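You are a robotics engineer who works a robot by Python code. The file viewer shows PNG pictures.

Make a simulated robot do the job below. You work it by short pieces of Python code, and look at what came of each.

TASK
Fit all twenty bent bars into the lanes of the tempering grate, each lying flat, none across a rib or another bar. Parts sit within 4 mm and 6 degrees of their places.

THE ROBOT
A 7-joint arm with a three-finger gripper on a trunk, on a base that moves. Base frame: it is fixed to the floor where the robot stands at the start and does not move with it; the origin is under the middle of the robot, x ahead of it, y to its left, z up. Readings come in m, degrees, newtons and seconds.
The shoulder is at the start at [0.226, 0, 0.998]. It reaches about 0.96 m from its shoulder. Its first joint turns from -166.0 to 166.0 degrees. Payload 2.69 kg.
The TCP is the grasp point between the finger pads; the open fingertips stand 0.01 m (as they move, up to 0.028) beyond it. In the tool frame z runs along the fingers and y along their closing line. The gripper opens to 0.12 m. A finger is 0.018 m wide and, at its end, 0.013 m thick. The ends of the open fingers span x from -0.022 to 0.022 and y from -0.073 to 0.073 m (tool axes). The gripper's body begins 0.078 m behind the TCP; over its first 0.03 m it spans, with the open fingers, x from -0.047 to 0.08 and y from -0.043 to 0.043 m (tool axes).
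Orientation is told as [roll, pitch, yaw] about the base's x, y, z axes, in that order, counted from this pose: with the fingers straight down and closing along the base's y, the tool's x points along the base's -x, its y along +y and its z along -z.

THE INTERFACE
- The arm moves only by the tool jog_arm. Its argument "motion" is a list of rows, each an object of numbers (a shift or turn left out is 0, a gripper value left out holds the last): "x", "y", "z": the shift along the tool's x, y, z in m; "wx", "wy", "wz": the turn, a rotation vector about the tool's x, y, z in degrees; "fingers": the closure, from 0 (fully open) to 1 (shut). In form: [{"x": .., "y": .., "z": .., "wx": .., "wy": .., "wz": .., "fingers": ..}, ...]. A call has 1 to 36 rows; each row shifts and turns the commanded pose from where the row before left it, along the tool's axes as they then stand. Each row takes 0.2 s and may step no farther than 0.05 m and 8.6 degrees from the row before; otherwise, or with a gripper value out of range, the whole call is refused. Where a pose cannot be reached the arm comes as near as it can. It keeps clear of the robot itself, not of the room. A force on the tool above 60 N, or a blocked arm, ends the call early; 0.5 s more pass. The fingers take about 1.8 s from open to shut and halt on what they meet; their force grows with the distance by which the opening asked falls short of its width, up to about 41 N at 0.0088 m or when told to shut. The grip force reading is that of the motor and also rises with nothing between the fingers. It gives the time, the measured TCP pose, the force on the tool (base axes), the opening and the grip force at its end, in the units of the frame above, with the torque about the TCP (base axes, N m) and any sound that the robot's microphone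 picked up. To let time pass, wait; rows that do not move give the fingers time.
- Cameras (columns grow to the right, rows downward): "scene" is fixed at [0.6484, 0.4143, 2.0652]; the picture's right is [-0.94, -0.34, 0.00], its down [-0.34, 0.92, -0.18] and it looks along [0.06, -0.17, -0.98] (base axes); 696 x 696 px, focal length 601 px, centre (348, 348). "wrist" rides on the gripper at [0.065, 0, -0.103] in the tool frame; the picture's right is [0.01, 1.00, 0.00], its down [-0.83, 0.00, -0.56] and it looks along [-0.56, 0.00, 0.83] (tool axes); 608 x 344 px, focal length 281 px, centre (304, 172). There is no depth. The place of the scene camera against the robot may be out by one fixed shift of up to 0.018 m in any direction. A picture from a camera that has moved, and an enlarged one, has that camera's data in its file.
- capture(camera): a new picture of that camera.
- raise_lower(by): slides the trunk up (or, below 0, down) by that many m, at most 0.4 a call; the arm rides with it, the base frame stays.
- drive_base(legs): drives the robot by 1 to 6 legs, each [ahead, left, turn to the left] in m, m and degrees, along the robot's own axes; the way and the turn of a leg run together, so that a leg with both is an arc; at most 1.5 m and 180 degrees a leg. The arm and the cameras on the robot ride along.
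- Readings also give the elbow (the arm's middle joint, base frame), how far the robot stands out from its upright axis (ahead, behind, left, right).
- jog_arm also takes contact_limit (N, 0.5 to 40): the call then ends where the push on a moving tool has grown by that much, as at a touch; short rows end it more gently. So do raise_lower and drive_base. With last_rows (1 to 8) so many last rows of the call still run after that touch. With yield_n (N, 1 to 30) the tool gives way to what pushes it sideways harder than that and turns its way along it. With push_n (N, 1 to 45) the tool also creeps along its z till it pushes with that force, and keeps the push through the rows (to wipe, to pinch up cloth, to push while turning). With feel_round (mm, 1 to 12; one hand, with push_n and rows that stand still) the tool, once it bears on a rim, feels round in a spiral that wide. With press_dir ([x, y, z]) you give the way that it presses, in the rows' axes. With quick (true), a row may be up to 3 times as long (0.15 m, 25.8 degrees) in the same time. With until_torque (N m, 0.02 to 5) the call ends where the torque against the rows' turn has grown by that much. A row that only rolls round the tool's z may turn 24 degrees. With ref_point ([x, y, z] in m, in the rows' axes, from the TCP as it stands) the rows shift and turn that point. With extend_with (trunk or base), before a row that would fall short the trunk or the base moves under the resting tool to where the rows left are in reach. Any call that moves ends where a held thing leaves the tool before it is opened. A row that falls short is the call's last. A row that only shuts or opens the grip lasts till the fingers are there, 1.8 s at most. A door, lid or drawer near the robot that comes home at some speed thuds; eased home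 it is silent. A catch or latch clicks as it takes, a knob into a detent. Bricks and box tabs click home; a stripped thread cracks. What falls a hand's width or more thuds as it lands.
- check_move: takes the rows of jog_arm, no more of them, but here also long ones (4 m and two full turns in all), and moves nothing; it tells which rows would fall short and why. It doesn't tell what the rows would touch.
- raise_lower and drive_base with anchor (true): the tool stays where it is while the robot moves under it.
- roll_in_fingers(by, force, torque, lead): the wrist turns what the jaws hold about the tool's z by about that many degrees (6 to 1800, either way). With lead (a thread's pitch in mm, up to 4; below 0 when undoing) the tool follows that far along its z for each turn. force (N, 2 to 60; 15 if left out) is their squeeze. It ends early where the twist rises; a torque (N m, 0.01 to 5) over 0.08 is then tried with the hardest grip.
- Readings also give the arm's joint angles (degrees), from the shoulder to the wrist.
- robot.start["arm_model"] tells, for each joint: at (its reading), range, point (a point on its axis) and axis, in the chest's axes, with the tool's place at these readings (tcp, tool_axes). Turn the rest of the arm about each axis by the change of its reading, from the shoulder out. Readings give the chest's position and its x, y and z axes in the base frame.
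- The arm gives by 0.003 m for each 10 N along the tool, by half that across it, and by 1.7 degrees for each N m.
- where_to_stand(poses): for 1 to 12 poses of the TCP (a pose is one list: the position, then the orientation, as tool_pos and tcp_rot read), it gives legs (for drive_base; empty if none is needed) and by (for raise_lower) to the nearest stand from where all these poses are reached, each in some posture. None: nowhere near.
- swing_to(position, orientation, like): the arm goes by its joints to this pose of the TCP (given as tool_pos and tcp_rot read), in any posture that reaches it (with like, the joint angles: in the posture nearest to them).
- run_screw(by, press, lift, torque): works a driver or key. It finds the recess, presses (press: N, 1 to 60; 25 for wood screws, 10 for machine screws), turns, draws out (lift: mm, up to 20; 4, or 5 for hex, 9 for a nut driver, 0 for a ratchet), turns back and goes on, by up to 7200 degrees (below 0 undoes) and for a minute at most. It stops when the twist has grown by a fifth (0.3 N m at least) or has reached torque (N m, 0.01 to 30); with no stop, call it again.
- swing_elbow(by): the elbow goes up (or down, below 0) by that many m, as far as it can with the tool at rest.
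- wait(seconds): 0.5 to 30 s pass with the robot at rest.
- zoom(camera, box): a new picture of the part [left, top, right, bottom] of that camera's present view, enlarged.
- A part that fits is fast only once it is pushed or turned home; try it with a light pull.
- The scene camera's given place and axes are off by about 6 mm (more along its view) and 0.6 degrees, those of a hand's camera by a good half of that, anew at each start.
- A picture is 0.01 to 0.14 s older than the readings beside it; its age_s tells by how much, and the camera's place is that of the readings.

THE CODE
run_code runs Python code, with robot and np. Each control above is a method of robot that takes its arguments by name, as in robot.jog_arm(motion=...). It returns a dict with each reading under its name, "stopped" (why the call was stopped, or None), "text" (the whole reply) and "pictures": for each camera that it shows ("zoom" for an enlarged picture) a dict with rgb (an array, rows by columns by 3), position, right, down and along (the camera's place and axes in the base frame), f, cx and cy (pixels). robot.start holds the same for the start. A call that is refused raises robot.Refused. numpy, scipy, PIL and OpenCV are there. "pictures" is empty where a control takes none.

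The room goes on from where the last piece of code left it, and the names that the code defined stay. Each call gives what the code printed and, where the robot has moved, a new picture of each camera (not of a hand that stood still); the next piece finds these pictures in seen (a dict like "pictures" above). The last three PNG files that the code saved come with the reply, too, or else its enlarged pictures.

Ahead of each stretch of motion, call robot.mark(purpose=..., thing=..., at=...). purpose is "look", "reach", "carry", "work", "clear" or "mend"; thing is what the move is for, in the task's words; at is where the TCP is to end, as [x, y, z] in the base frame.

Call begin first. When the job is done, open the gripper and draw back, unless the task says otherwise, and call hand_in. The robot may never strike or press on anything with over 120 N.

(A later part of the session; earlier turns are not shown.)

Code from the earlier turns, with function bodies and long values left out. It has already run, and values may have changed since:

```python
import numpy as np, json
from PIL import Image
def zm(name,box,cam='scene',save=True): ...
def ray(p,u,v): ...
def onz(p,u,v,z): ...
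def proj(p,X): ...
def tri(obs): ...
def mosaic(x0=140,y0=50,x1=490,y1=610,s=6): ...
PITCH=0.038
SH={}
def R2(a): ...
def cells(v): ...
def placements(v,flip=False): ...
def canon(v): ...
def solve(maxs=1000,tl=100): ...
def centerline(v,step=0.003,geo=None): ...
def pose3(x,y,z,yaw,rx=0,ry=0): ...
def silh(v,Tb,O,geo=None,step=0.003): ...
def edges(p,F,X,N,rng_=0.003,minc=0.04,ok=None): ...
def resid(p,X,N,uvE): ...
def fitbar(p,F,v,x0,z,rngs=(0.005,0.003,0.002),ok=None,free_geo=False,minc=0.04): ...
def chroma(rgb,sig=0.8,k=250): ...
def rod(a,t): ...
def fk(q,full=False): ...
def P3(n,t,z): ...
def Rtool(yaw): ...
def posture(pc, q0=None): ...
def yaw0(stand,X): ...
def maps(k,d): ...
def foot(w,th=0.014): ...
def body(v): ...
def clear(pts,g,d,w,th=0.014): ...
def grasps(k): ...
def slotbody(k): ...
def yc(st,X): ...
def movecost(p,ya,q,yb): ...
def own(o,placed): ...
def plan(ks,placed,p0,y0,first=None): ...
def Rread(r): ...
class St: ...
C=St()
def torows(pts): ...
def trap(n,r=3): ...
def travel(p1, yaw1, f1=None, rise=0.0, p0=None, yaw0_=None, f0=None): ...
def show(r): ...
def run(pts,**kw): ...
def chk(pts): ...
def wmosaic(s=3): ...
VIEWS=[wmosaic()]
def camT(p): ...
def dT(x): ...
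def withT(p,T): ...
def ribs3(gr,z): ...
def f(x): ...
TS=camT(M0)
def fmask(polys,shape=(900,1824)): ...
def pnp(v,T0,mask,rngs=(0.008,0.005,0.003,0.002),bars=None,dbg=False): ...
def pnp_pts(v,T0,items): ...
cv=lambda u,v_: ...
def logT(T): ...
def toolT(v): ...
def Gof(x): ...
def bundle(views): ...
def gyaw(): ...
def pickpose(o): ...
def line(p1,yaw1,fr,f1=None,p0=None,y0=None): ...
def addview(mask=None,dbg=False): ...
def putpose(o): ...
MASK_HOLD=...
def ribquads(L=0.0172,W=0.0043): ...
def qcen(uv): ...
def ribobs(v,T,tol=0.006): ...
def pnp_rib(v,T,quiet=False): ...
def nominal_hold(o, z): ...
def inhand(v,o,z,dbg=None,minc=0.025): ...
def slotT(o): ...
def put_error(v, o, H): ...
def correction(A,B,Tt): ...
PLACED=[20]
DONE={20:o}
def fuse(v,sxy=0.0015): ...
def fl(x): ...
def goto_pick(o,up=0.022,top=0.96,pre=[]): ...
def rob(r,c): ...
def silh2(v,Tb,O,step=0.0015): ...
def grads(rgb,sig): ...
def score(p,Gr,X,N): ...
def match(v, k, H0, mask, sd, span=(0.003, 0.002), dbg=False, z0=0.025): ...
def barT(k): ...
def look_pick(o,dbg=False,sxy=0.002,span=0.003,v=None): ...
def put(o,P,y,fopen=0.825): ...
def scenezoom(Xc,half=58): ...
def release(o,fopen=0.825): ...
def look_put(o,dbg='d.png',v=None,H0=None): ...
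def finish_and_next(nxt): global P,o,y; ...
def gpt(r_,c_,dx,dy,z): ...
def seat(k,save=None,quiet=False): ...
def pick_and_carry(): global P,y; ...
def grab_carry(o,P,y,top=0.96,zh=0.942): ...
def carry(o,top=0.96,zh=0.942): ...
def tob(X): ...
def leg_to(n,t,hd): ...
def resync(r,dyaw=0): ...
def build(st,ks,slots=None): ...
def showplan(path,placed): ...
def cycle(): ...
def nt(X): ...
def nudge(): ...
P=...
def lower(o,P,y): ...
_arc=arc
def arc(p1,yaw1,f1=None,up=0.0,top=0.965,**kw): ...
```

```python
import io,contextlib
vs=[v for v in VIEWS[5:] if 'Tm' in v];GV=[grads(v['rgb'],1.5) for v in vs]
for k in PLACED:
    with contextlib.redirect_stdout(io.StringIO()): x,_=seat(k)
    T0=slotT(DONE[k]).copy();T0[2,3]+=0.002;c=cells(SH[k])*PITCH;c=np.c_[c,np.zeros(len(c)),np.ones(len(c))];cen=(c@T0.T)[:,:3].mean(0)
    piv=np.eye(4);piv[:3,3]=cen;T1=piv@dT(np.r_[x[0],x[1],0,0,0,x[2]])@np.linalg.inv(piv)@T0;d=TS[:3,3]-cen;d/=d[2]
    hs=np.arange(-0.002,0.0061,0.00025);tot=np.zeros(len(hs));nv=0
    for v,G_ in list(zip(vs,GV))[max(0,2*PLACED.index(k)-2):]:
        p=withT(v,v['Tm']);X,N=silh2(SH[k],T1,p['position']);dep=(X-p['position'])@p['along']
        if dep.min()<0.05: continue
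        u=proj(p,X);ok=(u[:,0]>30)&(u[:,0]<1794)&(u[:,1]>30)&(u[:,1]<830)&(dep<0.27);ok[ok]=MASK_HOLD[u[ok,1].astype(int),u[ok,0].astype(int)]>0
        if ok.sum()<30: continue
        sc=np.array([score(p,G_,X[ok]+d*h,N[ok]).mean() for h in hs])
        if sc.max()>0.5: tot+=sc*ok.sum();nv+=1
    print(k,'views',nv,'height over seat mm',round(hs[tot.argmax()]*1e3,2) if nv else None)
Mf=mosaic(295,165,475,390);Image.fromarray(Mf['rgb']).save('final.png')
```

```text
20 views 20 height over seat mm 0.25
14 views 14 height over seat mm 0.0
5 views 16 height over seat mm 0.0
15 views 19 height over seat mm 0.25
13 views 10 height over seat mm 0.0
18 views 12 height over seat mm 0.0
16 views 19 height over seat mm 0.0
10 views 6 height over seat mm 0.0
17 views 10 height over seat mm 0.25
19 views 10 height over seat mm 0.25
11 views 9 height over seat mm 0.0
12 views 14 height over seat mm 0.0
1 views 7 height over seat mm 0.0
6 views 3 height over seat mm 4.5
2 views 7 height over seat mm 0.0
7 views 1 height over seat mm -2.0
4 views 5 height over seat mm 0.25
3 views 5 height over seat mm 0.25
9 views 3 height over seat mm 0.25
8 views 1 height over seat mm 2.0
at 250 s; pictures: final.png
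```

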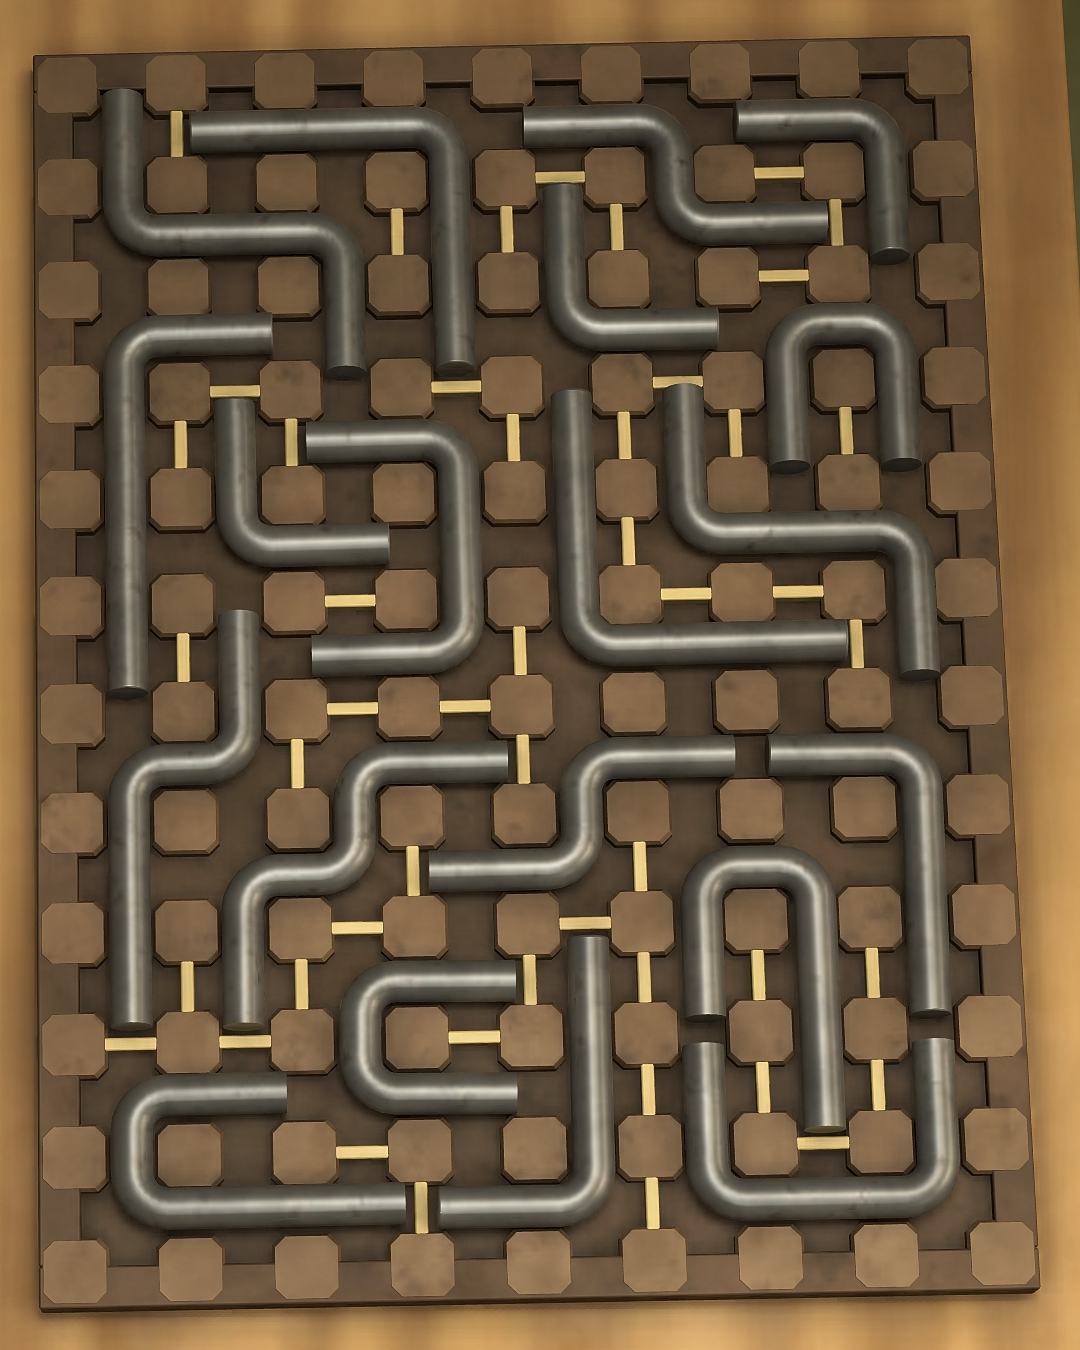

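```python
print(len(vs))
for k in (6,7,8):
    with contextlib.redirect_stdout(io.StringIO()): x,_=seat(k)
    T0=slotT(DONE[k]).copy();T0[2,3]+=0.002;c=cells(SH[k])*PITCH;c=np.c_[c,np.zeros(len(c)),np.ones(len(c))];cen=(c@T0.T)[:,:3].mean(0)
    piv=np.eye(4);piv[:3,3]=cen;T1=piv@dT(np.r_[x[0],x[1],0,0,0,x[2]])@np.linalg.inv(piv)@T0;d=TS[:3,3]-cen;d/=d[2];Xp,_=putpose(DONE[k])
    for i,(v,G_) in enumerate(zip(vs,GV)):
        if i<2*PLACED.index(k)-3: continue
        p=withT(v,v['Tm']);X,N=silh2(SH[k],T1,p['position']);dep=(X-p['position'])@p['along']
        u=proj(p,X);ok=(dep>0.05)&(u[:,0]>30)&(u[:,0]<1794)&(u[:,1]>30)&(u[:,1]<830)&(dep<0.4);ok[ok]=MASK_HOLD[u[ok,1].astype(int),u[ok,0].astype(int)]>0
        if ok.sum()<15: continue
        sc=np.array([score(p,G_,X[ok]+d*h,N[ok]).mean() for h in hs])
        print(k,'view',i,'HELD' if np.linalg.norm(v['tp'][:2]-Xp[:2])<0.01 else '    ',ok.sum(),'h',round(hs[sc.argmax()]*1e3,2),'score',sc.max().round(2))
a=robot.zoom(camera='scene',box=[400,280,470,380])['pictures']['zoom']['rgb'];Image.fromarray(a).save('s.png')
```

```text
37
6 view 23 HELD 184 h -2.0 score 0.19
6 view 24 HELD 162 h 4.75 score 0.65
6 view 31      118 h 0.25 score 0.77
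6 view 32      47 h 0.25 score 0.6
7 view 27 HELD 79 h -0.75 score 0.45
7 view 28 HELD 63 h -2.0 score 0.55
8 view 35 HELD 100 h 4.75 score 0.1
8 view 36 HELD 68 h 2.0 score 0.52
at 250 s; pictures: s.png
```

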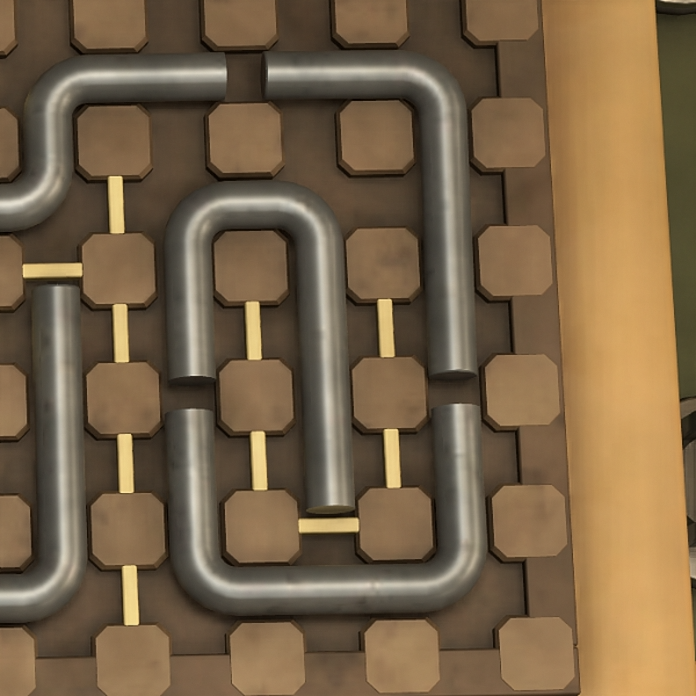

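Request:
hand_in()

```text
Handed in.
```

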